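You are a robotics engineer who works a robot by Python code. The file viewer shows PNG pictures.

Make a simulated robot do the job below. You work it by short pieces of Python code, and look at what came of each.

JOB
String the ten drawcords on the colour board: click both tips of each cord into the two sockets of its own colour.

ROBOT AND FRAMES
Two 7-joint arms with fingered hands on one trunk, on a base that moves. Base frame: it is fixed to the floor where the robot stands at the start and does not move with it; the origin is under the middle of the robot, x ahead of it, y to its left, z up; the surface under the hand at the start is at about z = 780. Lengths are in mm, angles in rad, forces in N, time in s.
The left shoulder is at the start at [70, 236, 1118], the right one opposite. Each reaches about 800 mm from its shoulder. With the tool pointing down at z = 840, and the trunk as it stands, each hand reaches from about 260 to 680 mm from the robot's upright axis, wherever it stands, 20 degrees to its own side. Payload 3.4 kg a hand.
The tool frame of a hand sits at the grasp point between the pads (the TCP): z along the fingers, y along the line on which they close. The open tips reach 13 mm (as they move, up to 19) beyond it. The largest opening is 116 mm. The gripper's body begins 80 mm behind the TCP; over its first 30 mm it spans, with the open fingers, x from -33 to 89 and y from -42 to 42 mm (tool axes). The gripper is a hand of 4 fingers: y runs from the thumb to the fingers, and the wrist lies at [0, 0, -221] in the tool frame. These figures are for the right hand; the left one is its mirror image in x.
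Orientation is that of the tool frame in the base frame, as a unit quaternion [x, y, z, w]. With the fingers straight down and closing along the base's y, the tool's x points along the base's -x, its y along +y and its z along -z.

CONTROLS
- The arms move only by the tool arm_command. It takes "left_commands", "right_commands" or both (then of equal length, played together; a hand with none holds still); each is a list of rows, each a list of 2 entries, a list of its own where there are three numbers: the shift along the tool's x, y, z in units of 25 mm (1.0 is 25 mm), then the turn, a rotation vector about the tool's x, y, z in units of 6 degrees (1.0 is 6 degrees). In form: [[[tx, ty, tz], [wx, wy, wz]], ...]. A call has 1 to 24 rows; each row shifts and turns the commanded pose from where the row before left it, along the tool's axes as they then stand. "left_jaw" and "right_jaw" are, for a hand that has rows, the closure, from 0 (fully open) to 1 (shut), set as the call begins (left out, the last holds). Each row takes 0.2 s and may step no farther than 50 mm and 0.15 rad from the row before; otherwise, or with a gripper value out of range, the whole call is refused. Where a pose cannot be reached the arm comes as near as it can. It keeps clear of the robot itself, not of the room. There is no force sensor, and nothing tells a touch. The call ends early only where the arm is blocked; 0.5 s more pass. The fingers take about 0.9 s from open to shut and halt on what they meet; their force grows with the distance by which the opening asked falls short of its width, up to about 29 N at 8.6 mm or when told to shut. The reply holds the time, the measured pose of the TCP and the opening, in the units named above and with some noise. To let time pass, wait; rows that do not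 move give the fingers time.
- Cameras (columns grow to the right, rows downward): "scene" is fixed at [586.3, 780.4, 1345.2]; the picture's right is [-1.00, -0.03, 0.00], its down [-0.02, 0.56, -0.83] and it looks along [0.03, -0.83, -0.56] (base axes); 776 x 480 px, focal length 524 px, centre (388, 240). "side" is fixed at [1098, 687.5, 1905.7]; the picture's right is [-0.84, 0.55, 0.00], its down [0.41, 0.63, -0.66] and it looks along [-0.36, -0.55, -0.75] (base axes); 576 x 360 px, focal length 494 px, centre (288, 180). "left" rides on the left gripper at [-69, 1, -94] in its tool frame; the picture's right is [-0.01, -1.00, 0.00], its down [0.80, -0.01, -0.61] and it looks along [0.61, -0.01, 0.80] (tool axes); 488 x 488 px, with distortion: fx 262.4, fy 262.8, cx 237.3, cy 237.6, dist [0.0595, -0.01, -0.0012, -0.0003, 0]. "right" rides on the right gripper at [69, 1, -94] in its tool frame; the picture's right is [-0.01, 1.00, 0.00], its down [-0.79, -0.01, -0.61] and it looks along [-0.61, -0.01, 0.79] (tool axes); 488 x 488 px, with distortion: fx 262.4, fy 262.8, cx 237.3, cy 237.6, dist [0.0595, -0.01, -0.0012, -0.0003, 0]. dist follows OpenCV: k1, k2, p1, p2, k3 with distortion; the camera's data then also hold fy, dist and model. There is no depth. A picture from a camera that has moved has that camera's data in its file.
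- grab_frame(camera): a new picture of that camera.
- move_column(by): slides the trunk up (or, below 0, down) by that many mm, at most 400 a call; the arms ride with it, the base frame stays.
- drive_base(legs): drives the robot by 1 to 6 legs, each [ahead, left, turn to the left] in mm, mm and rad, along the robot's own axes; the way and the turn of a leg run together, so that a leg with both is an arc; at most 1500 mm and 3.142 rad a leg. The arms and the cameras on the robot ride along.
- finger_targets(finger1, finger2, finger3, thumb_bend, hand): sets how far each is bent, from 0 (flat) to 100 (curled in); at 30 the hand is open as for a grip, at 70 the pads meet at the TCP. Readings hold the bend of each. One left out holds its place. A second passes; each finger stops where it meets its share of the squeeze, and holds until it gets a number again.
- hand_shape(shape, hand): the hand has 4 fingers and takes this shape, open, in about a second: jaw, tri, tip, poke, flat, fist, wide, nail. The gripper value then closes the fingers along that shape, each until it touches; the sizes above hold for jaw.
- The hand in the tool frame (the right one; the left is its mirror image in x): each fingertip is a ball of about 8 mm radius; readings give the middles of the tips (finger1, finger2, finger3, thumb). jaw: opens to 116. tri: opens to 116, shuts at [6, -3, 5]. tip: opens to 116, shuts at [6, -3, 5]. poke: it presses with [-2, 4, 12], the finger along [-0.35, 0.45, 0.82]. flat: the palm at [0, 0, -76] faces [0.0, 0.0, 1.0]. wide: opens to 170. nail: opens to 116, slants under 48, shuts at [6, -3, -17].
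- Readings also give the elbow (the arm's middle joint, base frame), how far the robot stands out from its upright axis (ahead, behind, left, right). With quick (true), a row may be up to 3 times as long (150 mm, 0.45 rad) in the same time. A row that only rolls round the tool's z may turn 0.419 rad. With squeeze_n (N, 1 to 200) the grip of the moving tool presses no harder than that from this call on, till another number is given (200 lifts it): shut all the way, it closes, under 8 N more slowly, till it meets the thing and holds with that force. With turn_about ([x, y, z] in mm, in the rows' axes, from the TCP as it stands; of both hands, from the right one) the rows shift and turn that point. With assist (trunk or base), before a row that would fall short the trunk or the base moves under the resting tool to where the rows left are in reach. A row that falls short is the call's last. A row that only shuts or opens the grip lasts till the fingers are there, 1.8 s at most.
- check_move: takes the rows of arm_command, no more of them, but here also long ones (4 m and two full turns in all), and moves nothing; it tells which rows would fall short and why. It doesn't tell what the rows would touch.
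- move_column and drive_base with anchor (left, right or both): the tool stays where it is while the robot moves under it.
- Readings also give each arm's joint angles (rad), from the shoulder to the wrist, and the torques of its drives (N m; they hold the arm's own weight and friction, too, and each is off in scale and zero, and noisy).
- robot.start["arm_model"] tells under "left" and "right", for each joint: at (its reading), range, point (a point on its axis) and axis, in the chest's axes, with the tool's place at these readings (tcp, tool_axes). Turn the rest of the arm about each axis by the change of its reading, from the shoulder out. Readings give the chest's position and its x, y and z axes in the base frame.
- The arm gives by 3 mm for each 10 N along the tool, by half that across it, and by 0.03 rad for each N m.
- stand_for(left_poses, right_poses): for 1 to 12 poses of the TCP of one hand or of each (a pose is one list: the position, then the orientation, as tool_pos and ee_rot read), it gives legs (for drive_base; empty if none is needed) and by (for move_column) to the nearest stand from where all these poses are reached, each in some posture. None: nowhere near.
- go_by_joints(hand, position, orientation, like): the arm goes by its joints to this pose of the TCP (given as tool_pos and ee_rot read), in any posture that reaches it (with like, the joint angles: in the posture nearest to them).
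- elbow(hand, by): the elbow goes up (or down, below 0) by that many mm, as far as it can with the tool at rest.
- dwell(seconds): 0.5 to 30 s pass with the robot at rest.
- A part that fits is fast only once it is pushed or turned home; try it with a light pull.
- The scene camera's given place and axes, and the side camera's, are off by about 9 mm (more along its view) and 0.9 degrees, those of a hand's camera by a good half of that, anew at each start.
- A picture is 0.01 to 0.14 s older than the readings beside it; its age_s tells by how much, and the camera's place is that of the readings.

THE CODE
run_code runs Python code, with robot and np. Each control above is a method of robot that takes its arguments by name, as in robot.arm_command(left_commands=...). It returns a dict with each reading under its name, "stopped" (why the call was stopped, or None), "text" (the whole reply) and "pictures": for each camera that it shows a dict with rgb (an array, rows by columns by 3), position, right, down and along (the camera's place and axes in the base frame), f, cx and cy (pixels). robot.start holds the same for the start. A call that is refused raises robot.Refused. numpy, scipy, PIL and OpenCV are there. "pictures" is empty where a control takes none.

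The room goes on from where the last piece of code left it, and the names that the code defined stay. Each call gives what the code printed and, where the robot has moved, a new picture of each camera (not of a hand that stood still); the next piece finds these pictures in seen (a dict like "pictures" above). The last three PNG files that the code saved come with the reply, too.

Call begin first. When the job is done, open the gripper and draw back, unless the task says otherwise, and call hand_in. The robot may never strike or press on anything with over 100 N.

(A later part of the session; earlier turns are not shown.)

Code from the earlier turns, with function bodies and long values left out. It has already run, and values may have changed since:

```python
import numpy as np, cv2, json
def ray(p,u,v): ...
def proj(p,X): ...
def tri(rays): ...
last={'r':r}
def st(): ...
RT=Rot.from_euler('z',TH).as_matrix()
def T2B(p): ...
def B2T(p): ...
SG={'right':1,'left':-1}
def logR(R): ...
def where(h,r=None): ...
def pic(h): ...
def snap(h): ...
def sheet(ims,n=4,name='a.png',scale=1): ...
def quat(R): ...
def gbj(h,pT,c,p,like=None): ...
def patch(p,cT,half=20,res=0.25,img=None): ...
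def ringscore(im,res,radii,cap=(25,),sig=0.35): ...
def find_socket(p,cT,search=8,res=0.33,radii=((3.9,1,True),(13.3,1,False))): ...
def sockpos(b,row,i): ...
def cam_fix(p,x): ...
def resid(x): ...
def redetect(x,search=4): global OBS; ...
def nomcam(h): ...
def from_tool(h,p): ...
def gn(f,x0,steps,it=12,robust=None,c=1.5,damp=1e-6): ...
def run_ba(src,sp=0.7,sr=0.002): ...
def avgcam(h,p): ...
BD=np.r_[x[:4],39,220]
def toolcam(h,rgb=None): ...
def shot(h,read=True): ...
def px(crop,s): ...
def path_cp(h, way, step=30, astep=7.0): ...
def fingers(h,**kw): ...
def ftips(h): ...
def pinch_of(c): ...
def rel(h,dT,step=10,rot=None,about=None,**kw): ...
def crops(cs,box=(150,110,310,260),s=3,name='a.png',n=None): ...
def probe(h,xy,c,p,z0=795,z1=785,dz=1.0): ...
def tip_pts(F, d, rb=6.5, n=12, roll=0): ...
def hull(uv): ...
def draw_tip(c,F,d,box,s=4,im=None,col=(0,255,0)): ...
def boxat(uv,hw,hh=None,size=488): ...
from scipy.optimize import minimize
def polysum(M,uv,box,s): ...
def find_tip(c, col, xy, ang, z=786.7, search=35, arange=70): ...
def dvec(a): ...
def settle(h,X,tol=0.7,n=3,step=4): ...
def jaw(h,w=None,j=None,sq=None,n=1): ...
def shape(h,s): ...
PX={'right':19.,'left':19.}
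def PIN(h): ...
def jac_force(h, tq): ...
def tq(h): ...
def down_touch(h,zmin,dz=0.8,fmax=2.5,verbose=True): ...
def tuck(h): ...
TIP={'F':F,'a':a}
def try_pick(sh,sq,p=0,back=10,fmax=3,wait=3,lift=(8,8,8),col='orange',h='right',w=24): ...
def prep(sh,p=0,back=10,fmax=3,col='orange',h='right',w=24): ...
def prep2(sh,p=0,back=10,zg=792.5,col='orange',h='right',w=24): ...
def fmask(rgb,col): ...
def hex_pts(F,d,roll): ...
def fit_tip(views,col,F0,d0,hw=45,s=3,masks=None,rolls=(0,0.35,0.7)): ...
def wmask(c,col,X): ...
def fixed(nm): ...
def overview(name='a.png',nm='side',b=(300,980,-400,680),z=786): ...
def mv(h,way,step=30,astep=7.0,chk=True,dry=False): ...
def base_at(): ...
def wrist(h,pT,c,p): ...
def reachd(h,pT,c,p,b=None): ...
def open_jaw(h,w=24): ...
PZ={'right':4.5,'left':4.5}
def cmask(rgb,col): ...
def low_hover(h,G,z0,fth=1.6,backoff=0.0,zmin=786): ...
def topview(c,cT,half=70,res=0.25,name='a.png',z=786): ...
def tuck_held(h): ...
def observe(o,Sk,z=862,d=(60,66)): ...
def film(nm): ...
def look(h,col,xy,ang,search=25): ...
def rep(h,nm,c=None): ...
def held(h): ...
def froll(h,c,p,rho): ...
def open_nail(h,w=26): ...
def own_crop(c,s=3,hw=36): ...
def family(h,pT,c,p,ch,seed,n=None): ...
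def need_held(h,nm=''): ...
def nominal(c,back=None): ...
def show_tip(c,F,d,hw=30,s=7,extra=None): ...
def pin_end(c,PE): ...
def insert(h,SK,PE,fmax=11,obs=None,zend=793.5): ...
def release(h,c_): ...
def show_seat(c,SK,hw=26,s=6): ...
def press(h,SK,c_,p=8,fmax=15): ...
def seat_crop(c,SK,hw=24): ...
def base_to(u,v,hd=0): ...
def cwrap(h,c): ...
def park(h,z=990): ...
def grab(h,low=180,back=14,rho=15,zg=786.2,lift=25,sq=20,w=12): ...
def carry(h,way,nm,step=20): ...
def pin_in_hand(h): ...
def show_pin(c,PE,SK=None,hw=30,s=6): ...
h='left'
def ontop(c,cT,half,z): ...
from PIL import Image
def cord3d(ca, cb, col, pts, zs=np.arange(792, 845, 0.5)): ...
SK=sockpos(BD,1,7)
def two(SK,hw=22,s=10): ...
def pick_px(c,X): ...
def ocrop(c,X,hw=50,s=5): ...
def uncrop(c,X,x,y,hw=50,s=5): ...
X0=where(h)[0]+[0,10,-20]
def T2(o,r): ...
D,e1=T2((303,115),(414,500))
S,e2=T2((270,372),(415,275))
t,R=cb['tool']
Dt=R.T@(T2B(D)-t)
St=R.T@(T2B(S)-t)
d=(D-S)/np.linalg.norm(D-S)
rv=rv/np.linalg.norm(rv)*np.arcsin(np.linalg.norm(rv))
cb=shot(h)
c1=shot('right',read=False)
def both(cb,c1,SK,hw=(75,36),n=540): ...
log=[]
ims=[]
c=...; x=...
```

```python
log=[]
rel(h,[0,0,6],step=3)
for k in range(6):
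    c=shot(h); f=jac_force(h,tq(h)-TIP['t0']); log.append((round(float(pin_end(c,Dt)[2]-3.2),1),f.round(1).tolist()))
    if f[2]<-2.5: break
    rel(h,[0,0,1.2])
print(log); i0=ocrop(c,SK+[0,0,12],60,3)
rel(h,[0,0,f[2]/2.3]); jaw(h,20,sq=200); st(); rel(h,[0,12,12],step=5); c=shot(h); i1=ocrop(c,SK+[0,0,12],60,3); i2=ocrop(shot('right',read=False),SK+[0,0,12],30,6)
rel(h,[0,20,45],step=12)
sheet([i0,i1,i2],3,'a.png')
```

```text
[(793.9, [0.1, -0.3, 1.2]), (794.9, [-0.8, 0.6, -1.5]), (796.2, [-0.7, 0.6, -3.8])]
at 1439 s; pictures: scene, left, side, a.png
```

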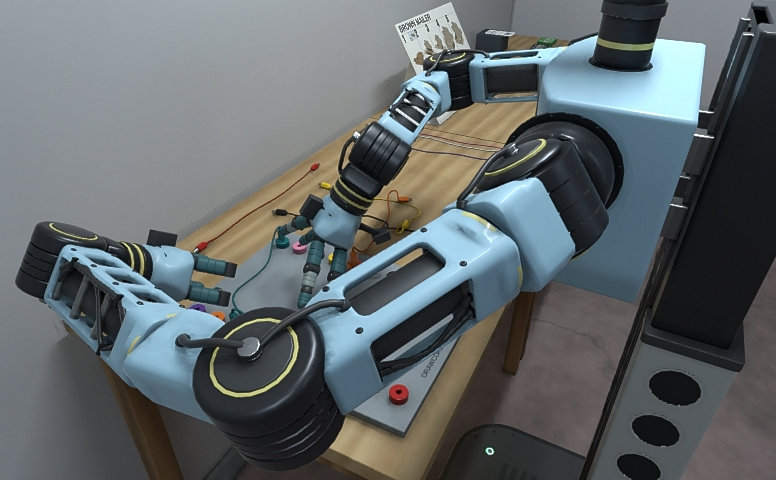

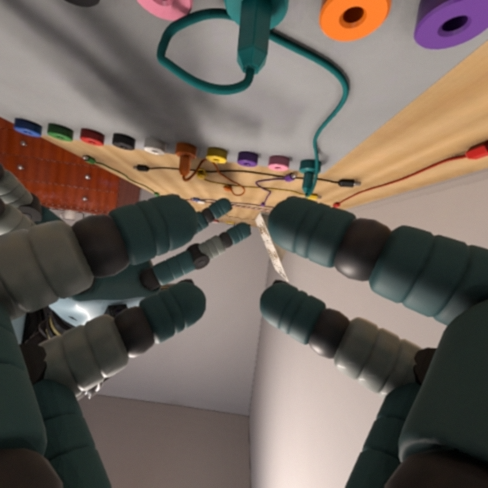

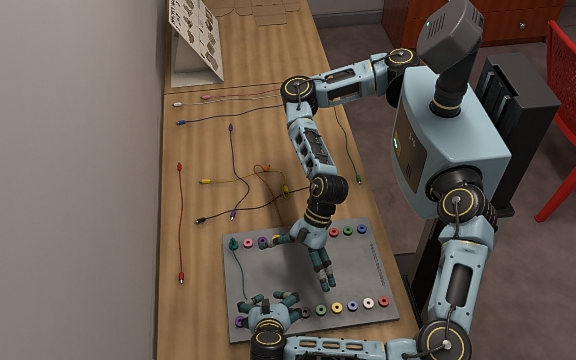

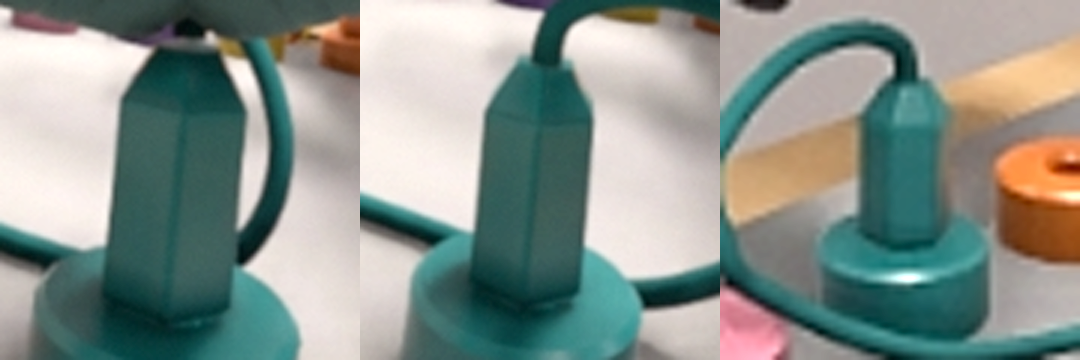

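```python
def tipmodel(J,d,roll):
    a=np.cross(d,[0,1.,0.01]);a/=np.linalg.norm(a);b=np.cross(d,a)
    t=np.arange(6)*np.pi/3+roll; r6=np.outer(np.cos(t),a)+np.outer(np.sin(t),b)
    t=np.arange(10)*np.pi/5; rr=np.outer(np.cos(t),a)+np.outer(np.sin(t),b)
    body=np.vstack([J+25*d+6.5*r6,J+6*d+6.5*r6,J+2*d+4.3*r6])
    pin=np.vstack([J+25*d+3.25*rr,J+31.6*d+3.25*rr,J+33.3*d+2.8*rr,J+34.4*d+1.6*rr,J+34.85*d+0.3*rr])
    return body,pin
def samp(P,sp):
    H=cv2.convexHull(P.astype(np.float32))[:,0].astype(float); E=np.roll(H,-1,0)-H; L=np.hypot(*E.T)+1e-9; cs=np.r_[0,np.cumsum(L)]
    s=np.linspace(0,cs[-1],sp,endpoint=False); i=np.minimum(np.searchsorted(cs,s,'right')-1,len(L)-1)
    return H[i]+E[i]*((s-cs[i])/L[i])[:,None],np.stack([E[i,1],-E[i,0]],1)/L[i][:,None],H
def inside(Q,H,m=0.0):
    E=np.roll(H,-1,0)-H; L=np.hypot(*E.T)+1e-9; cr=(E[None,:,0]*(Q[:,None,1]-H[None,:,1])-E[None,:,1]*(Q[:,None,0]-H[None,:,0]))/L
    return (cr>-m).all(1)
def edge_img(c,sig):
    f=cv2.GaussianBlur(np.log(c['rgb'].astype(np.float32)+12),(0,0),sig); m=f.mean(2,keepdims=True); f=np.concatenate([m*0.8,(f-m)*1.6],2)
    return cv2.Sobel(f,cv2.CV_32F,1,0)/8*sig*2.5,cv2.Sobel(f,cv2.CV_32F,0,1)/8*sig*2.5
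def esc(G,pb,pp,tailpx):
    Q,N,Hb=samp(pb,70); Q2,N2,Hp=samp(pp,30)
    k=~inside(Q,Hp,1.0)&(np.hypot(*(Q-tailpx[0]).T)>tailpx[1]); k2=~inside(Q2,Hb,1.0)
    Q=np.vstack([Q[k],Q2[k2]]).astype(np.float32); N=np.vstack([N[k],N2[k2]])
    gx=cv2.remap(G[0],Q[:,:1],Q[:,1:],1)[:,0]; gy=cv2.remap(G[1],Q[:,:1],Q[:,1:],1)[:,0]
    gn=np.sqrt(((gx*N[:,:1]+gy*N[:,1:])**2).sum(1)); gt=np.sqrt(((gx*N[:,1:]-gy*N[:,:1])**2).sum(1)); g=np.clip(gn-0.7*gt,0,None)
    return (g/(g+0.35)).mean()
def fit_hand(c,o=None,x0=None,show=True):
    h=c['h']; s=SG[h]; t,R=c['tool']; y0=(c['tips'][0,1]+c['tips'][3,1])/2
    def par(x):
        th,ps=np.radians(x[3]*2),np.radians(x[4]*2)
        return np.array([s*x[0],x[1],x[2]]),np.array([s*np.cos(th)*np.cos(ps),np.sin(ps),np.sin(th)*np.cos(ps)]),np.radians(x[5]*8)
    def prj(cam,x):
        J,d,ro=par(x); b,p=tipmodel(J,d,ro); X=np.vstack([b,p,J+2*d,J+2*d+[0,5,0]])@R.T+t
        if cam is not c: X=X+[0,0,x[6]]
        q=proj(cam,X); return q[:18],q[18:-2],(q[-2],5*262/np.linalg.norm(X[-2]-cam['position']))
    def f(x,Gs):
        v=sum(w*esc(G,*prj(cam,x)) for cam,G,w in Gs)
        return -v+0.0012*(x[0]-24.5)**2+0.003*(x[1]-y0)**2+0.003*(x[2]+11.5)**2+0.002*x[6]**2
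    if x0 is None:
        G1=[(c,edge_img(c,2.2),1.)]; cand=[]
        for th in (8,14,19,24,30):
            for ps in np.arange(-14,14.1,2):
                for xx in (22,24,26,28,30):
                    for dy in (-1.2,0,1.2):
                        x=np.array([xx,y0+dy,-11.5,th,ps,2,0.]); cand.append((f(x,G1),x))
        cand.sort(key=lambda a:a[0]); starts=[cand[0][1],cand[1][1],cand[4][1]]
    else: starts=[np.array(x0,float)]
    res=[]
    for x in starts:
      for ro in ((0,2.5,5) if x0 is None else (x[5],)):
        y=x.copy(); y[5]=ro
        for so,sb,sz in ((1.8,1.6,1.5),(1.0,0.7,0.7)):
            Gs=[(c,edge_img(c,so),1.)]+([(o,edge_img(o,sb),0.8)] if o else [])
            r=minimize(f,y,args=(Gs,),method='Nelder-Mead',options=dict(initial_simplex=y+np.vstack([np.zeros(7),np.eye(7)*sz]),xatol=0.05,fatol=2e-4,maxfev=350)); y=r.x
        res.append((r.fun,y))
    res.sort(key=lambda a:a[0]); x=res[0][1]; J,d,ro=par(x); ims=[]
    for cam,hw in ((c,75),(o,37)):
        if cam is None: continue
        pb,pp,_=prj(cam,x); b=boxat(np.vstack([pb,pp]).mean(0)*0.6+pp.mean(0)*0.4,hw); z=450/(2*hw)
        im=cv2.resize(np.ascontiguousarray(cam['rgb'][b[1]:b[3],b[0]:b[2]]),(450,450),interpolation=cv2.INTER_CUBIC).astype(np.float32)
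        im=(np.clip(im/max(110,np.percentile(im,99)),0,1)**0.85*255).astype(np.uint8)
        for P in (pb,pp): cv2.polylines(im,[np.round(((hull(P)-b[:2]+0.5)*z-0.5)*16).astype(np.int32)],True,(0,255,0),1,cv2.LINE_AA,4)
        ims.append(np.ascontiguousarray(im[::-1,::-1]) if cam['down'][2]>0 else im)
    print('  fit J',J.round(1),'droop %.1f yaw %.1f dz %.1f'%(x[3]*2,x[4]*2,x[6]),'score',[round(float(esc(G,*prj(cam,x))),2) for cam,G,w in Gs],'dome',(J+31.6*d).round(1))
    return dict(J=J,d=d,x=x,ims=ims)
import time; t0=time.time()
A=fit_hand(cb,c1); print(time.time()-t0); B=fit_hand(cb); sheet(A['ims']+B['ims'],3,'a.png'); print(Dt)
```

```text
fit J [-23.4   2.5 -10.3] droop 43.4 yaw -5.2 dz 3.3 score [0.5, 0.46] dome [-46.2  -0.4  11.3]
8.555901765823364
  fit J [-23.5   2.8 -12.1] droop 40.3 yaw -6.2 dz 0.3 score [0.52] dome [-47.5  -0.6   8.2]
[-48.364  -1.882   7.195]
at 1439 s; pictures: a.png
```

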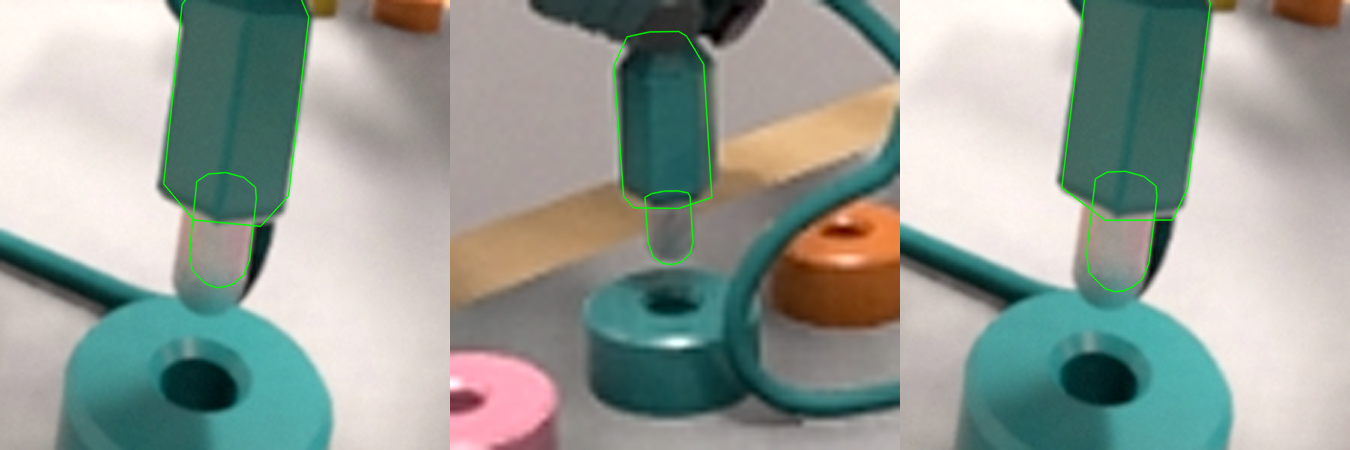

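```python
DIM=dict(rb=7.1,rp=3.6,Lh=19.,Lp=10.)
def tipmodel(J,d,roll):
    rb,rp,Lh,Lp=[DIM[k] for k in ('rb','rp','Lh','Lp')]
    a=np.cross(d,[0,1.,0.01]);a/=np.linalg.norm(a);b=np.cross(d,a)
    t=np.arange(6)*np.pi/3+roll; r6=np.outer(np.cos(t),a)+np.outer(np.sin(t),b)
    t=np.arange(10)*np.pi/5; rr=np.outer(np.cos(t),a)+np.outer(np.sin(t),b); F=J+(6+Lh)*d; D=F+(Lp-rp)*d
    body=np.vstack([F+rb*r6,J+6*d+rb*r6,J+2*d+0.66*rb*r6])
    pin=np.vstack([F+rp*rr,D+rp*rr,D+.52*rp*d+.86*rp*rr,D+.87*rp*d+.5*rp*rr,D+rp*d+0.3*rr])
    return body,pin
for rb,rp,Lh,Lp in [(7.0,3.5,19,10),(7.3,3.75,19,10.5),(7.5,4,20,11)]:
    DIM.update(rb=rb,rp=rp,Lh=Lh,Lp=Lp); print(DIM); A=fit_hand(cb,c1); sheet(A['ims'],2,'d%d.png'%(rb*10))
```

```text
{'rb': 7.0, 'rp': 3.5, 'Lh': 19, 'Lp': 10}
  fit J [-22.9   2.4 -10.6] droop 42.9 yaw -6.0 dz 2.9 score [0.5, 0.44] dome [-46.   -0.9  10.8]
{'rb': 7.3, 'rp': 3.75, 'Lh': 19, 'Lp': 10.5}
  fit J [-22.8   2.5 -10.1] droop 44.0 yaw -6.2 dz 2.2 score [0.52, 0.37] dome [-45.4  -0.9  11.8]
{'rb': 7.5, 'rp': 4, 'Lh': 20, 'Lp': 11}
  fit J [-22.6   2.3 -11.2] droop 46.8 yaw -5.5 dz 1.2 score [0.5, 0.33] dome [-44.1  -0.8  11.8]
at 1439 s; pictures: d70.png, d73.png, d75.png
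```

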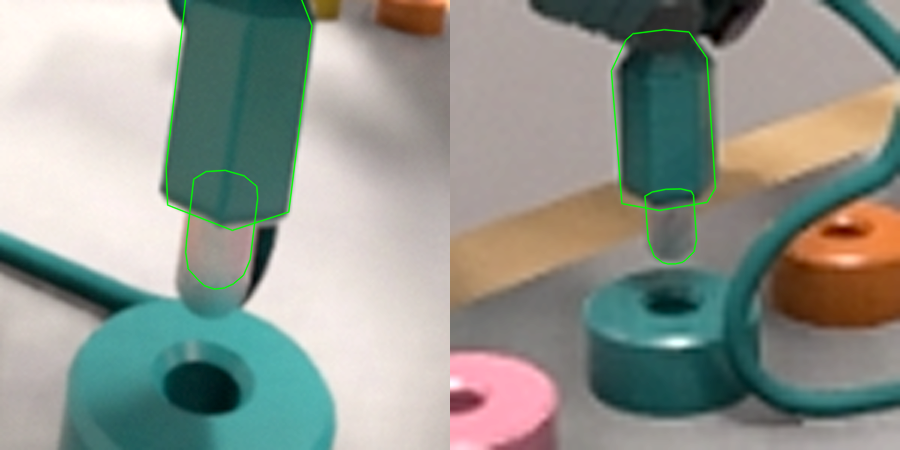

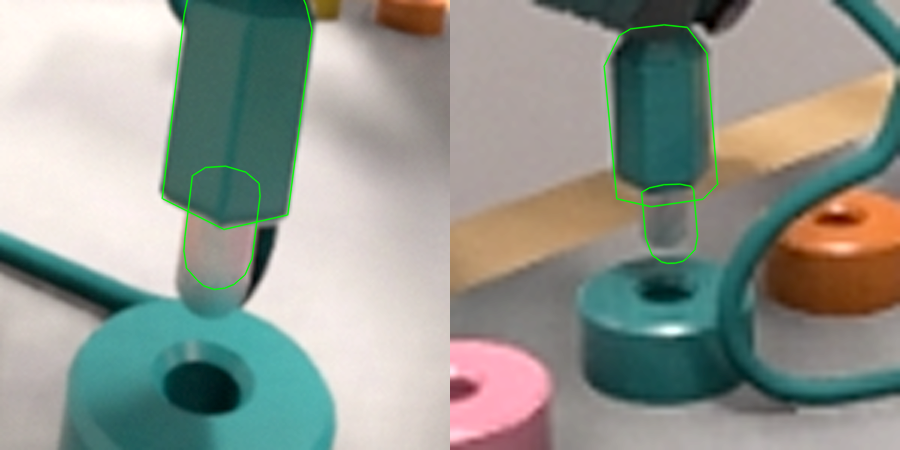

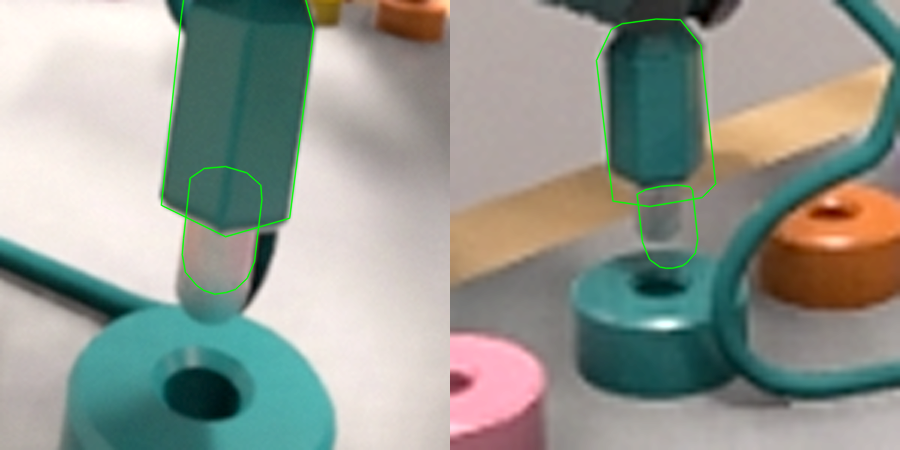

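```python
def vpatch(c,X,L=(-22,22),Z=(-42,22),res=0.2):
    # upright plane through X (table frame) that faces the camera; columns: lateral (picture's right), rows: downward
    o=B2T(c['position']); n=np.array(X,float)-o; n[2]=0; n/=np.linalg.norm(n); e=np.array([n[1],-n[0],0])
    l=np.arange(L[0],L[1]+1e-6,res); z=np.arange(Z[1],Z[0]-1e-6,-res); LL,ZZ=np.meshgrid(l,z)
    P=X+LL[...,None]*e+ZZ[...,None]*np.array([0,0,1.]); uv=proj(c,P.reshape(-1,3)@RT.T).reshape(LL.shape+(2,)).astype(np.float32)
    return cv2.remap(c['rgb'],uv[...,0],uv[...,1],cv2.INTER_CUBIC),l,z,e,n,o
def centre_line(c,X,rng=9,kmax=0.4,hl=6.5):
    im,l,z,e,n,o=vpatch(c,X); res=0.2; f=np.log(im.astype(np.float32)+12); f=cv2.GaussianBlur(f,(0,0),1.8); m=f.mean(2,keepdims=True); f=np.concatenate([m*0.8,(f-m)*1.6],2)
    zs=np.arange(-hl,hl+.1,0.6); best=(-1,); ri=np.round((z[0]-zs)/res).astype(int); ls=np.arange(-rng-10,rng+10.01,res)
    for k in np.arange(-kmax,kmax+1e-6,0.01):
        mx=((ls[None,:]+k*zs[:,None]-l[0])/res).astype(np.float32); my=np.repeat(ri[:,None],len(ls),1).astype(np.float32)
        S=cv2.remap(f,mx,my,1,borderMode=cv2.BORDER_REPLICATE); g=np.sqrt(((S[:,6:]-S[:,:-6])**2).sum(2)); g=(g/(g+0.4)).mean(0); g=np.r_[np.zeros(3),g,np.zeros(3)]
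        for w in range(27,39):
            sc=np.sqrt(g[:-2*w]*g[2*w:]); lc=ls[w:-w]; sc=sc-0.0006*lc**2-0.15*k*k-(np.abs(lc)>rng); i=sc.argmax()
            if sc[i]>best[0]: best=(sc[i],lc[i],k,w*res)
    return dict(s=best[0],l0=best[1],k=best[2],w=best[3],e=e,n=n,o=o,X=np.array(X,float),im=im,l=l,z=z)
def plane_of(m):
    P=m['X']+m['l0']*m['e']; N=np.cross(P-m['o'],m['k']*m['e']+[0,0,1.]); return N/np.linalg.norm(N),P
def axis_of(m1,m2,zs):
    (N1,P1),(N2,P2)=plane_of(m1),plane_of(m2)
    return [np.linalg.solve([N1,N2,[0,0,1.]],[N1@P1,N2@P2,z]) for z in zs]
def draw_line(m,pts=()):
    im=m['im'].astype(np.float32); im=(np.clip(im/max(110,np.percentile(im,99)),0,1)**0.85*255).astype(np.uint8); im=cv2.resize(im,None,fx=1.5,fy=1.5,interpolation=cv2.INTER_CUBIC)
    q=lambda l,z:(int(round((l-m['l'][0])/0.2*1.5*16)),int(round((m['z'][0]-z)/0.2*1.5*16)))
    for w in (-m['w'],m['w']): cv2.line(im,q(m['l0']+w+m['k']*6.5,6.5),q(m['l0']+w-m['k']*6.5,-6.5),(0,255,0),1,cv2.LINE_AA,4)
    cv2.line(im,q(m['l0']-m['k']*9.5,-9.5),q(m['l0']-m['k']*19.5,-19.5),(255,255,0),1,cv2.LINE_AA,4)
    for P in pts:
        r=P-m['o']; Y=m['o']+r*((m['X']-m['o'])@m['n'])/(r@m['n'])-m['X']; cv2.circle(im,q(Y@m['e'],Y[2]),2*16,(255,0,0),-1,cv2.LINE_AA,4)
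    return im
def sock2(c,o,SK):
    A=[];b=[];Ps=[]
    for cam in (c,o):
        P,s,_=find_socket(cam,SK+[0,0,1],search=5); n=(P-B2T(cam['position']))[:2]; e=np.array([n[1],-n[0]])/np.hypot(*n); A.append(e); b.append(e@P[:2]); Ps.append(P)
    return np.r_[np.linalg.solve(A,b),SK[2]+1],Ps
Mid=np.array([-23.6,1.9,-11.5])+15.5*np.array([-0.79,-0.12,0.6]); X=pin_end(cb,Mid)
m1=centre_line(cb,X); m2=centre_line(c1,X); S2,Ps=sock2(cb,c1,SK)
print([(round(m['s'],2),round(m['l0'],1),round(m['k'],2),m['w']) for m in (m1,m2)],axis_of(m1,m2,[X[2]+15.5,X[2]-19.5]),S2,Ps,SK)
sheet([draw_line(m1,Ps[:1]),draw_line(m2,Ps[1:])],2,'a.png')
```

```text
[(np.float64(0.67), np.float64(0.8), np.float64(0.0), 6.2), (np.float64(0.6), np.float64(1.6), np.float64(0.0), 6.6000000000000005)] [array([660.494, 556.791, 846.207]), array([660.494, 556.791, 811.207])] [660.34  556.284 805.556] [array([660.772, 562.646, 805.556]), array([663.031, 559.207, 805.556])] [661.387 560.141 804.556]
at 1439 s; pictures: a.png
```

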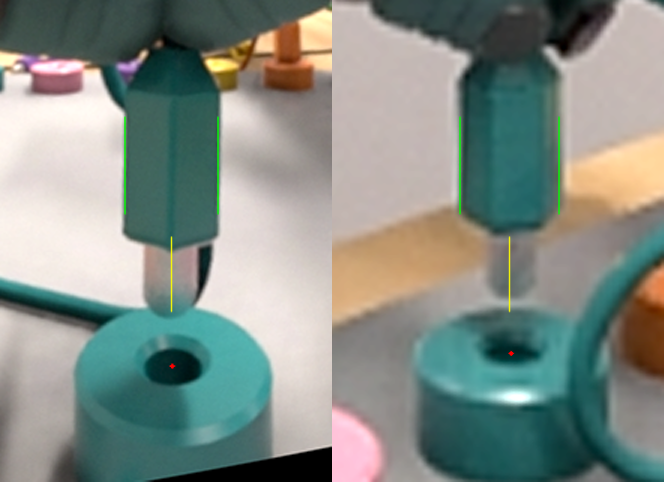

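```python
h='left'; o='right'
x,c_,p_=where(h); mv(h,[((x[0],x[1],950),90,-45),((600,500,980),120,0)])
x,c_,p_=where(o); mv(o,[((x[0]-30,x[1]-40,960),225,-20)]); mv(o,[((520,100,990),180,0)]); park(o)
base_to(255,150,0); print(base_at(),where(h),where(o))
def clook(h,col,xy,ang,z=786.7,search=25,arange=70,via=True,p=-5):
    if last['r'][h+'_shape']!='nail' or abs(last['r'][h+'_gripper_width']-26)>4: open_nail(h,26)
    PX[h]=19.; PZ[h]=-9.; G=np.r_[xy,0]-12*dvec(ang); x,c,pp=where(h); way=[]
    if np.hypot(*(x-G)[:2])>60:
        if x[2]<880: way.append(((x[0],x[1],900),c,pp))
        way.append(((G[0],G[1],910),ang,p))
    mv(h,way+[((G[0],G[1],z+52),ang,p)])
    c=shot(h); F,a,s,im=find_tip(c,col,xy,ang,z=z,search=search,arange=arange); TIP.update(F=F,a=a,col=col,h=h,im=im,c=c); print('found',F.round(1),round(a),round(s,2))
    topview(c,F-20*dvec(a),half=45,z=z,res=0.25,name='t.png'); tv=np.array(Image.open('t.png'))[:360,:360,:3]; sheet([im,tv],2,'a.png'); return s
clook(h,'orange',(628,66),230)
```

```text
(array([258.994, 149.874]), 0.0030000000000000027) (array([668.9, 345.1, 979.5]), np.float64(119.9), np.float64(0.1)) (array([ 626.2, -145.3,  986.9]), np.float64(109.9), np.float64(-0.3))
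found [622.   58.2 786.7] 233 0.99
at 1459 s; pictures: scene, right, left, side, t.png, a.png
```

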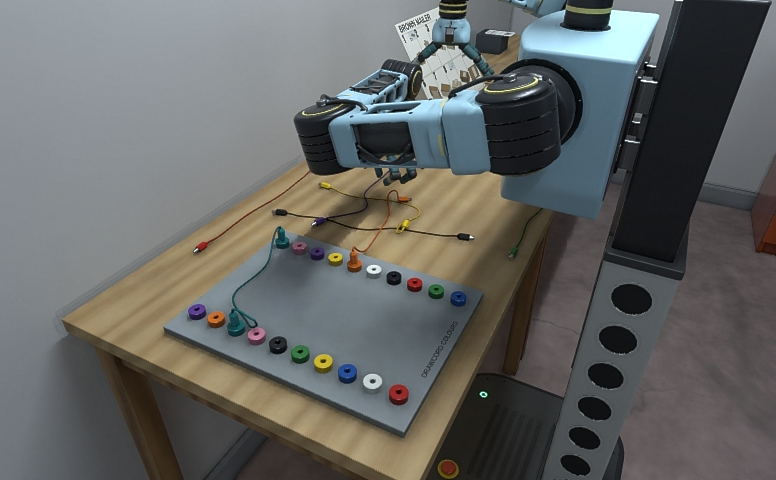

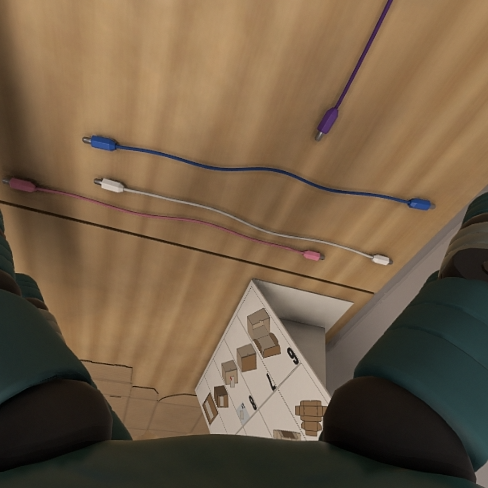

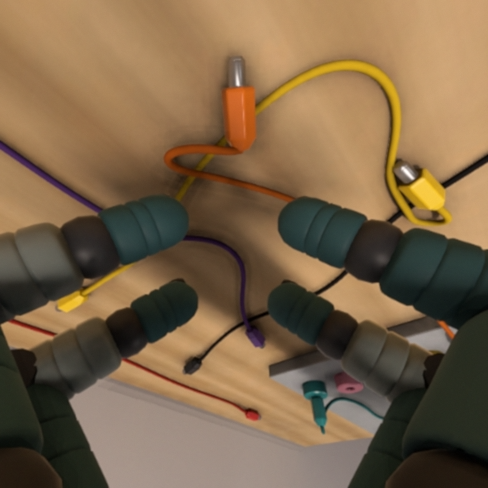

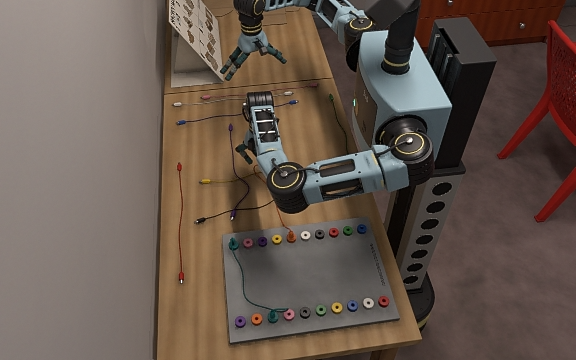

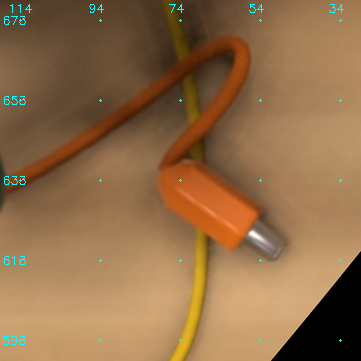

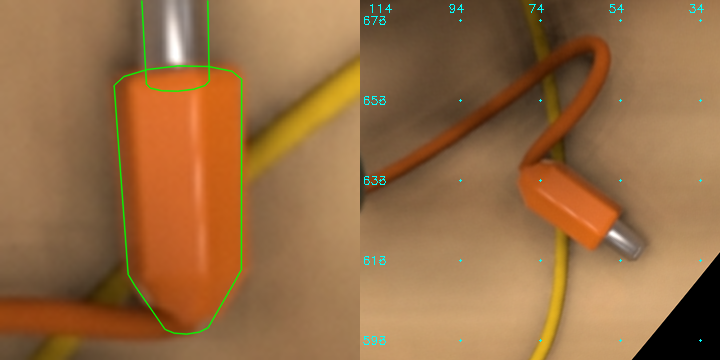

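```python
def touch(h,G,z0,fmin=1.8,n=8,dz=0.8):
    c=settle(h,[G[0],G[1],z0],tol=0.6); TIP['t0']=tq(h); log=[]
    for k in range(n):
        rel(h,[0,0,-dz]); c=shot(h); f=jac_force(h,tq(h)-TIP['t0']); log.append((round(float(pinch_of(c)[2]),1),round(float(f[2]),1)))
        if f[2]>fmin: break
    print('  touch',log); return c,f[2]
mv(h,[((641,108,850),306,-5)]); c=shot(h); jaw(h,12,sq=200); topview(c,(641,100),half=40,z=784,res=0.25,name='a.png')
```

```text
at 1463 s; pictures: scene, left, side, a.png
```

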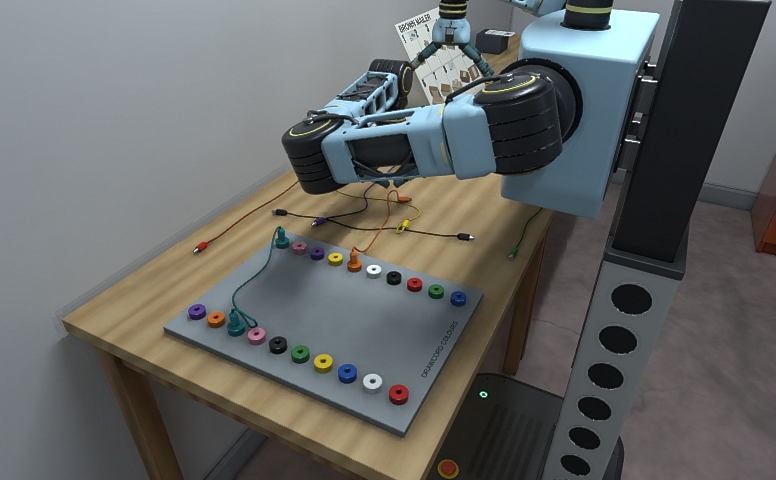

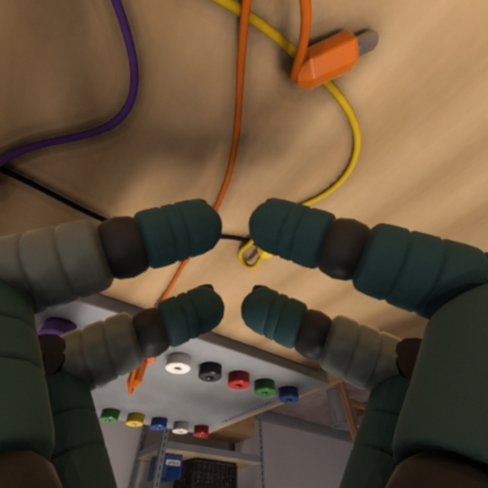

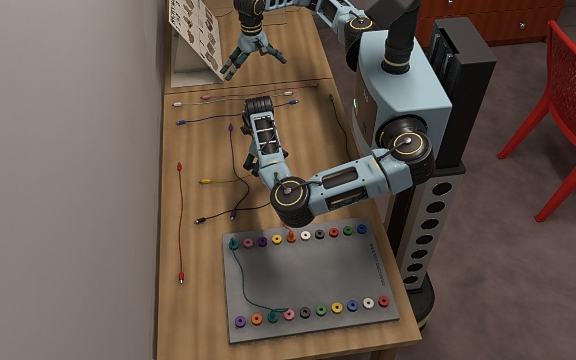

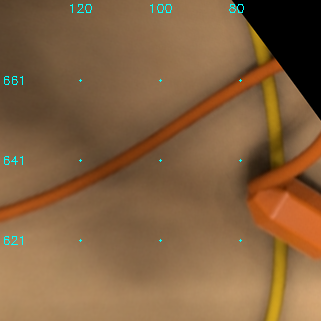

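```python
G=np.array([641,109,0.]); mv(h,[(G+[0,0,800],301,-5)],step=12); c,f=touch(h,G,786.5)
rel(h,[0,0,f/2.3+0.5]); ca=shot(h); rep(h,'at',ca)
jaw(h,j=1,sq=15); st(); cb=rep(h,'shut')
rel(h,[0,0,15],step=3); cc=shot(h); rep(h,'up',cc)
crops([ca,cb,cc],box=(160,110,310,260),s=3)
```

```text
touch [(785.0, 0.9), (784.6, -0.0), (782.8, -0.2), (782.6, -0.0), (782.6, -0.1), (782.4, -0.0), (780.6, 1.0), (780.3, 3.2)]
   at [641.4 108.7 781.7] [[-18.9, 14.2, -16.7], [-18.5, -14.1, -17.1]] [-0.1 -0.   0.1]
   shut [641.4 108.6 781.5] [[-19.0, 5.2, -17.4], [-19.3, -5.2, -17.6]] [ 0.  -0.1 -0. ]
   up [641.4 108.9 796.5] [[-19.0, 5.2, -17.4], [-19.3, -5.2, -17.6]] [-0.1 -0.1  0.1]
at 1481 s; pictures: scene, left, side, a.png
```

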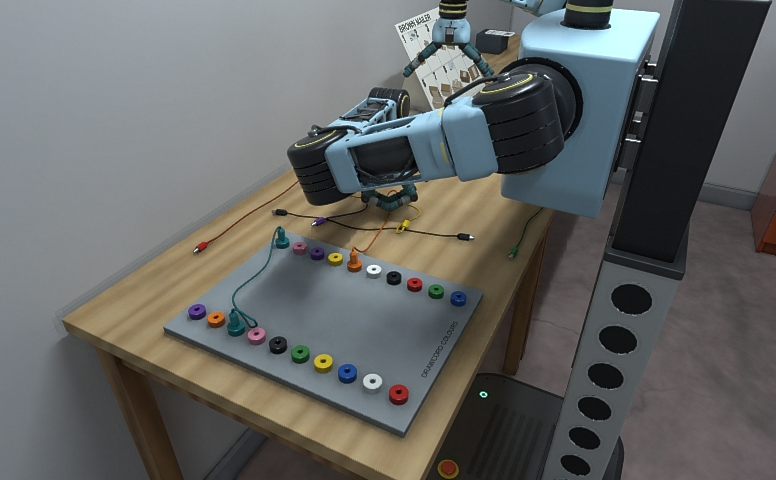

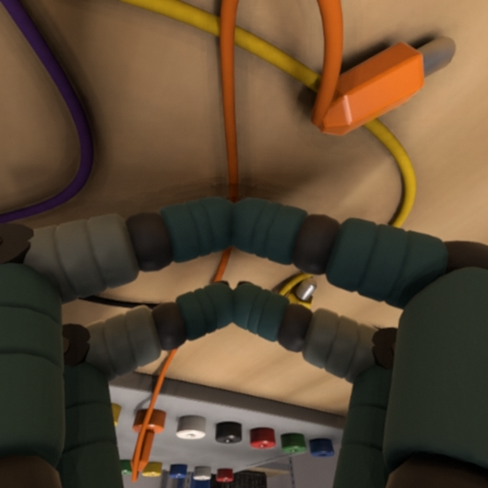

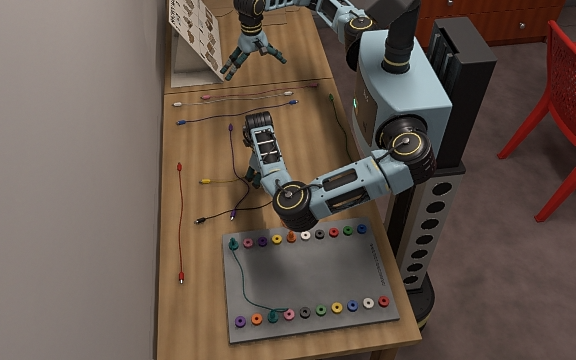

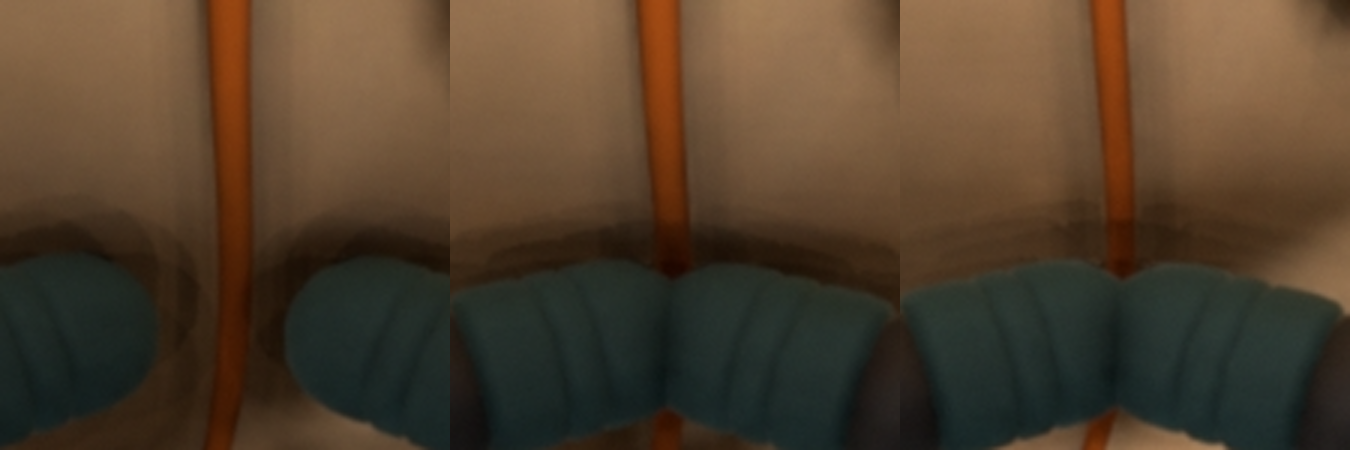

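```python
ca0=TIP['c']
for a_,b_ in [((244,151),(322,124))]:
    X,e=tri([ray(ca0,*a_),ray(cc,*b_)]); print('tail',B2T(X),e)
X,e=tri([ray(ca0,237,58),ray(cc,453,45)]); print('pin',B2T(X),e)
print(cord3d(ca0,cc,'orange',[(222,151),(210,150),(200,149.5),(190,149.5),(178,151.5),(169,158),(175,167),(190,172.5),(205,176),(230,182),(260,190)],zs=np.arange(781,805,0.25)).round(1))
```

```text
tail [634.162  77.097 792.729] [0.3784827657483596, 0.3784827657483019]
pin [616.169  49.349 784.146] [0.7893018501247713, 0.789301850124689]
[[ 639.8   69.4  798.8    1. ]
 [ 643.1   65.5  800.     1. ]
 [ 646.8   63.1  798.6    1. ]
 [ 650.2   60.5  798.4    1. ]
 [1032.   212.7    0.     0. ]
 [1076.   208.8    0.     0. ]
 [1085.7  246.     0.     0. ]
 [ 665.7   72.3  783.1    1. ]
 [ 661.5   79.   782.     1. ]
 [ 653.7   90.3  781.4    0.9]
 [ 643.9  104.5  781.6    1. ]]
at 1481 s; pictures: none, as the robot has not moved
```

```python
rel(h,[0,0,45],step=12); jaw(h,12,sq=200)
G=np.array([645,64.3,0.]); mv(h,[(G+[0,0,850],220,-5),(G+[0,0,830],143,-5),(G+[0,0,802],143,-5)],step=15); c=settle(h,G+[0,0,791.8],tol=0.6); TIP['t0']=tq(h); ca=rep(h,'at',c)
jaw(h,j=1,sq=15); st(); cb=rep(h,'shut')
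rel(h,[0,0,20],step=4); cc=shot(h); rep(h,'up',cc)
crops([ca,cb,cc],box=(140,90,340,290),s=2)
```

```text
at [645.3  63.5 791.9] [[-18.6, 14.1, -16.8], [-19.2, -13.8, -16.9]] [0. 0. 0.]
   shut [645.3  63.5 791.9] [[-18.9, 6.3, -17.1], [-18.8, -6.1, -17.1]] [-0.   0.2  0.1]
   up [644.7  64.7 812.1] [[-18.9, 6.3, -17.1], [-18.8, -6.1, -17.1]] [-0.1 -0.2 -0.2]
at 1498 s; pictures: scene, left, side, a.png
```

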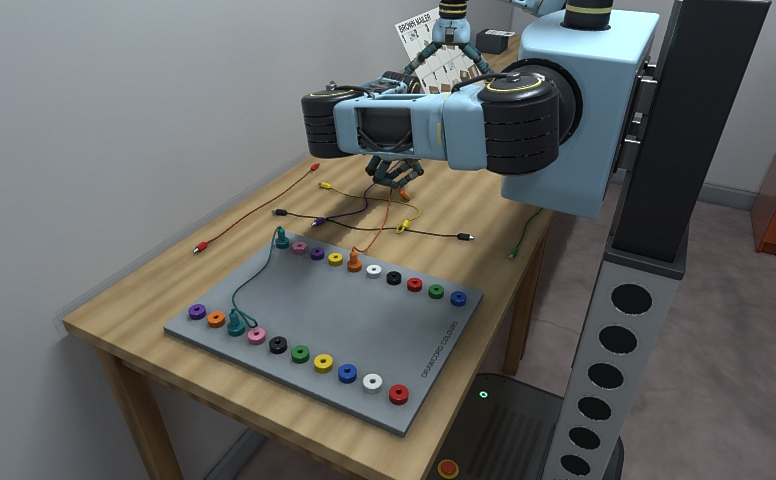

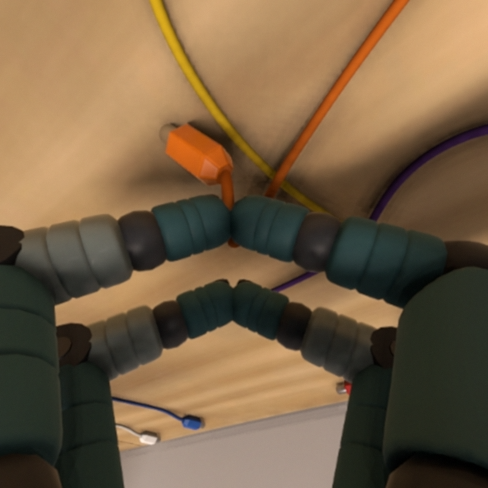

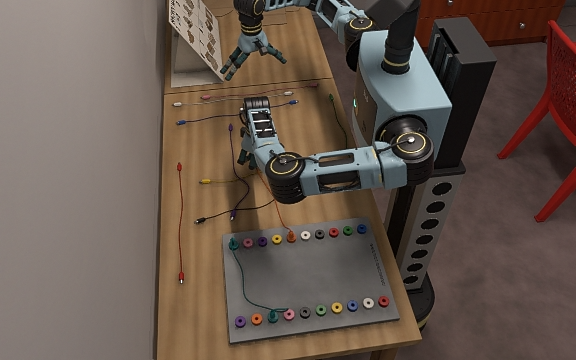

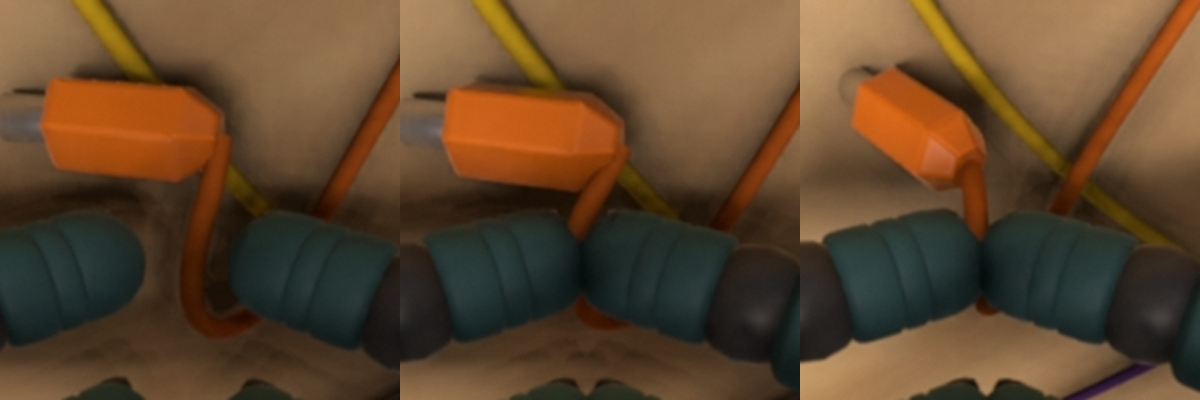

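```python
mv(h,[((645,62,850),143,-5),((655,35,850),210,-5),((660,22,850),280,-5)],step=12); ca=shot(h); rep(h,'up',ca)
mv(h,[((660,22,826),280,-5),((656,45,800),280,-5),((655,52,787),280,-5)],step=4); cb=shot(h); rep(h,'dn',cb)
crops([ca,cb],box=(140,20,340,260),s=2)
```

```text
up [658.6  21.6 849.1] [[-18.9, 6.3, -17.1], [-18.8, -6.1, -17.1]] [ 0.4 -0.2 -0.4]
   dn [657.2  52.2 788.5] [[-18.9, 6.3, -17.1], [-18.8, -6.1, -17.1]] [ 0.5 -0.2 -0.5]
at 1509 s; pictures: scene, left, side, a.png
```

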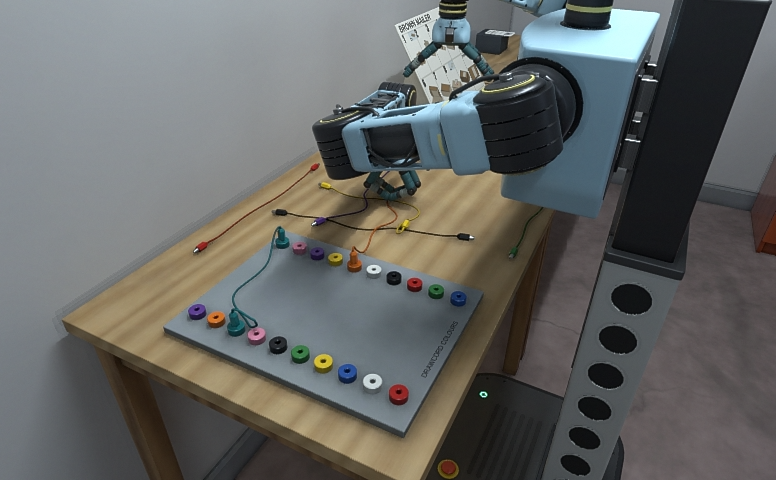

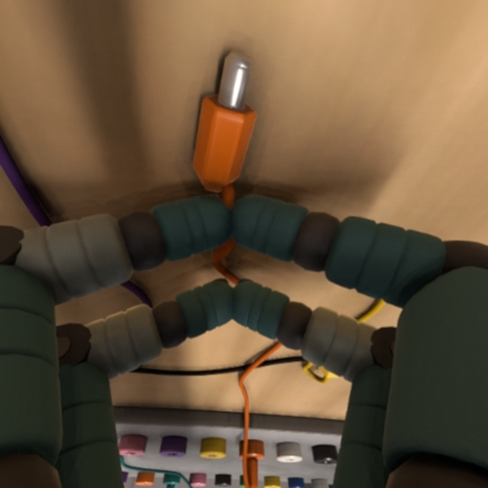

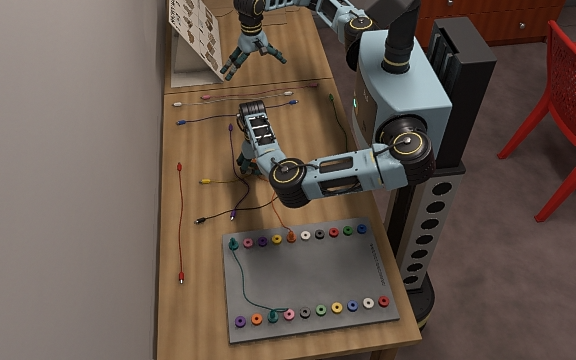

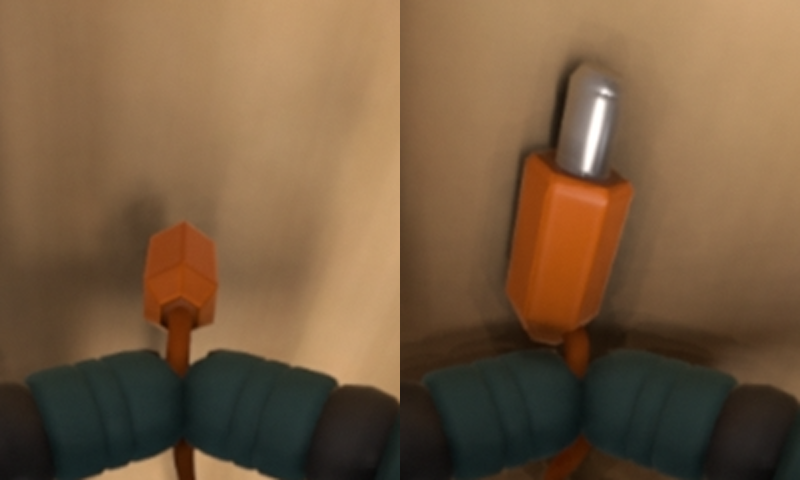

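```python
rel(h,[0,8,-5.5],step=2); jaw(h,16,sq=200); st(); rel(h,[0,0,30],step=8)
clook(h,'orange',(660,28),272,search=15,arange=28)
```

```text
found [663.2  23.8 786.7] 264 0.94
at 1516 s; pictures: scene, left, side, t.png, a.png
```

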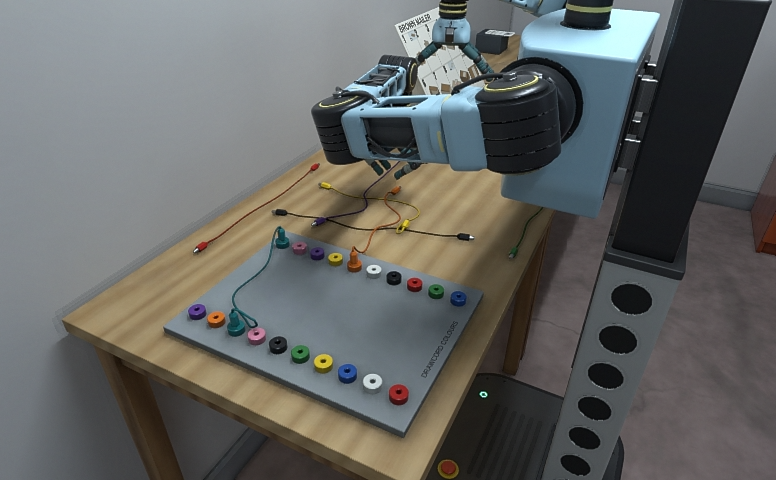

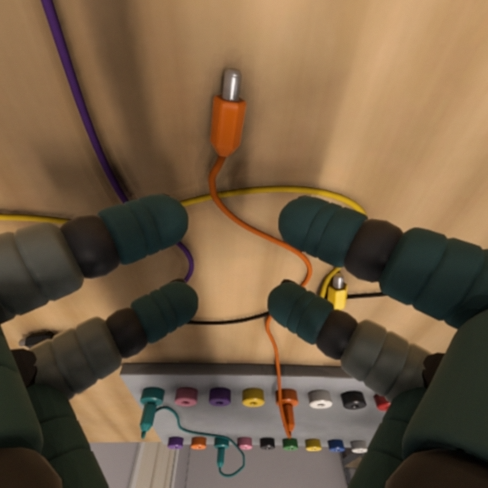

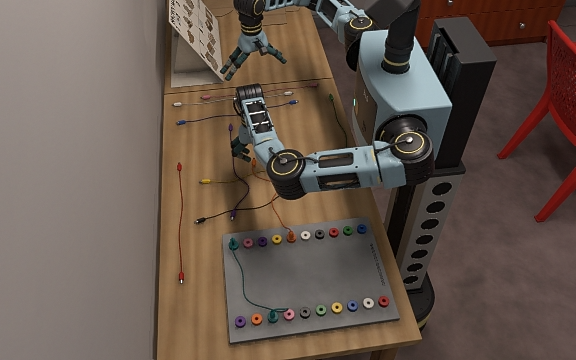

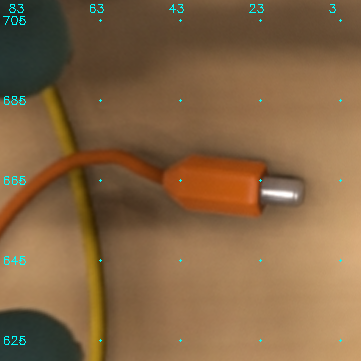

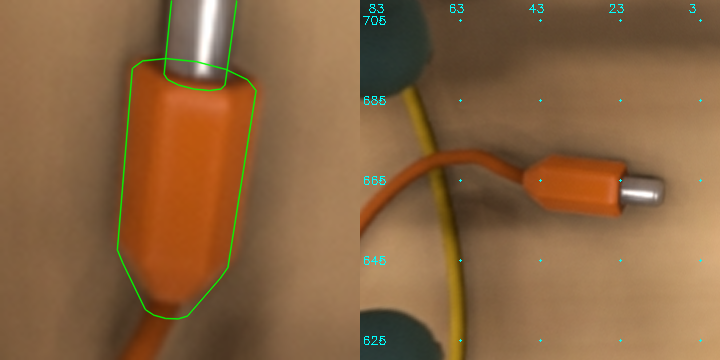

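```python
def tipseen(c,col):
    m=cmask(c['rgb'],col); return float(m[110:185,200:265].mean())
def cpick(h,G=None,c_=None,back=5.5,zs=780.8,lift=45,p=-5,w=12):
    F,a=TIP['F'],TIP['a']
    if G is None: G=F-(25+back)*dvec(a)
    if c_ is None: c_=a
    G=np.array([G[0],G[1],0.]); PX[h]=19.; PZ[h]=-9.; jaw(h,w,sq=200)
    mv(h,[(G+[0,0,zs+25],c_,p),(G+[0,0,zs+9],c_,p)],step=12); settle(h,G+[0,0,zs+5],tol=0.7,n=2); TIP['t0']=tq(h)
    c=settle(h,G+[0,0,zs+1.3],tol=0.55); ca=rep(h,'at',c)
    jaw(h,j=1,sq=15); st(); cb=rep(h,'shut')
    rel(h,[0,0,10],step=3); rel(h,[0,0,lift-10],step=6); cc=shot(h); rep(h,'up',cc)
    TIP['pick']=[cv2.resize(np.ascontiguousarray(k['rgb'][50:270,150:320]),None,fx=2,fy=2,interpolation=cv2.INTER_CUBIC) for k in (ca,cb,cc)]
    sheet(TIP['pick'],3,'p.png'); print('  seen',round(tipseen(cc,TIP['col']),2)); return cc
SK=sockpos(BD,1,8); PZ[h]=-9.
way=[((650,100,930),240,-15),((610,330,1000),165,-20),((SK[0],590,975),90,-40),((SK[0],SK[1]-5,875),90,-52)]
print(mv(h,way+[((SK[0],SK[1]-5,828),90,-52)],dry=True))
cc=cpick(h,G=(667.6,53.2),c_=256)
```

```text
CHECK: left hand would fall short: row 14, 15, 16, 17 (row 14: joint 7 at its end (1 is at the shoulder); short by 18.0 mm and 0.087 rad; another posture of the arm reaches the last pose; with assist the robot looks for a place from which the rows are in reach)
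False
   at [668.1  53.1 782.1] [[-18.7, 14.3, -18.1], [-20.1, -14.3, -16.1]] [-0.2  0.   1.2]
   shut [668.1  53.1 782.1] [[-18.7, 6.8, -16.6], [-19.6, -6.2, -17.5]] [-0.2  0.1  1.4]
   up [667.7  53.4 828.9] [[-18.7, 6.8, -16.6], [-19.6, -6.2, -17.5]] [-0.3 -0.   1.3]
  seen 0.68
at 1528 s; pictures: scene, left, side, p.png
```

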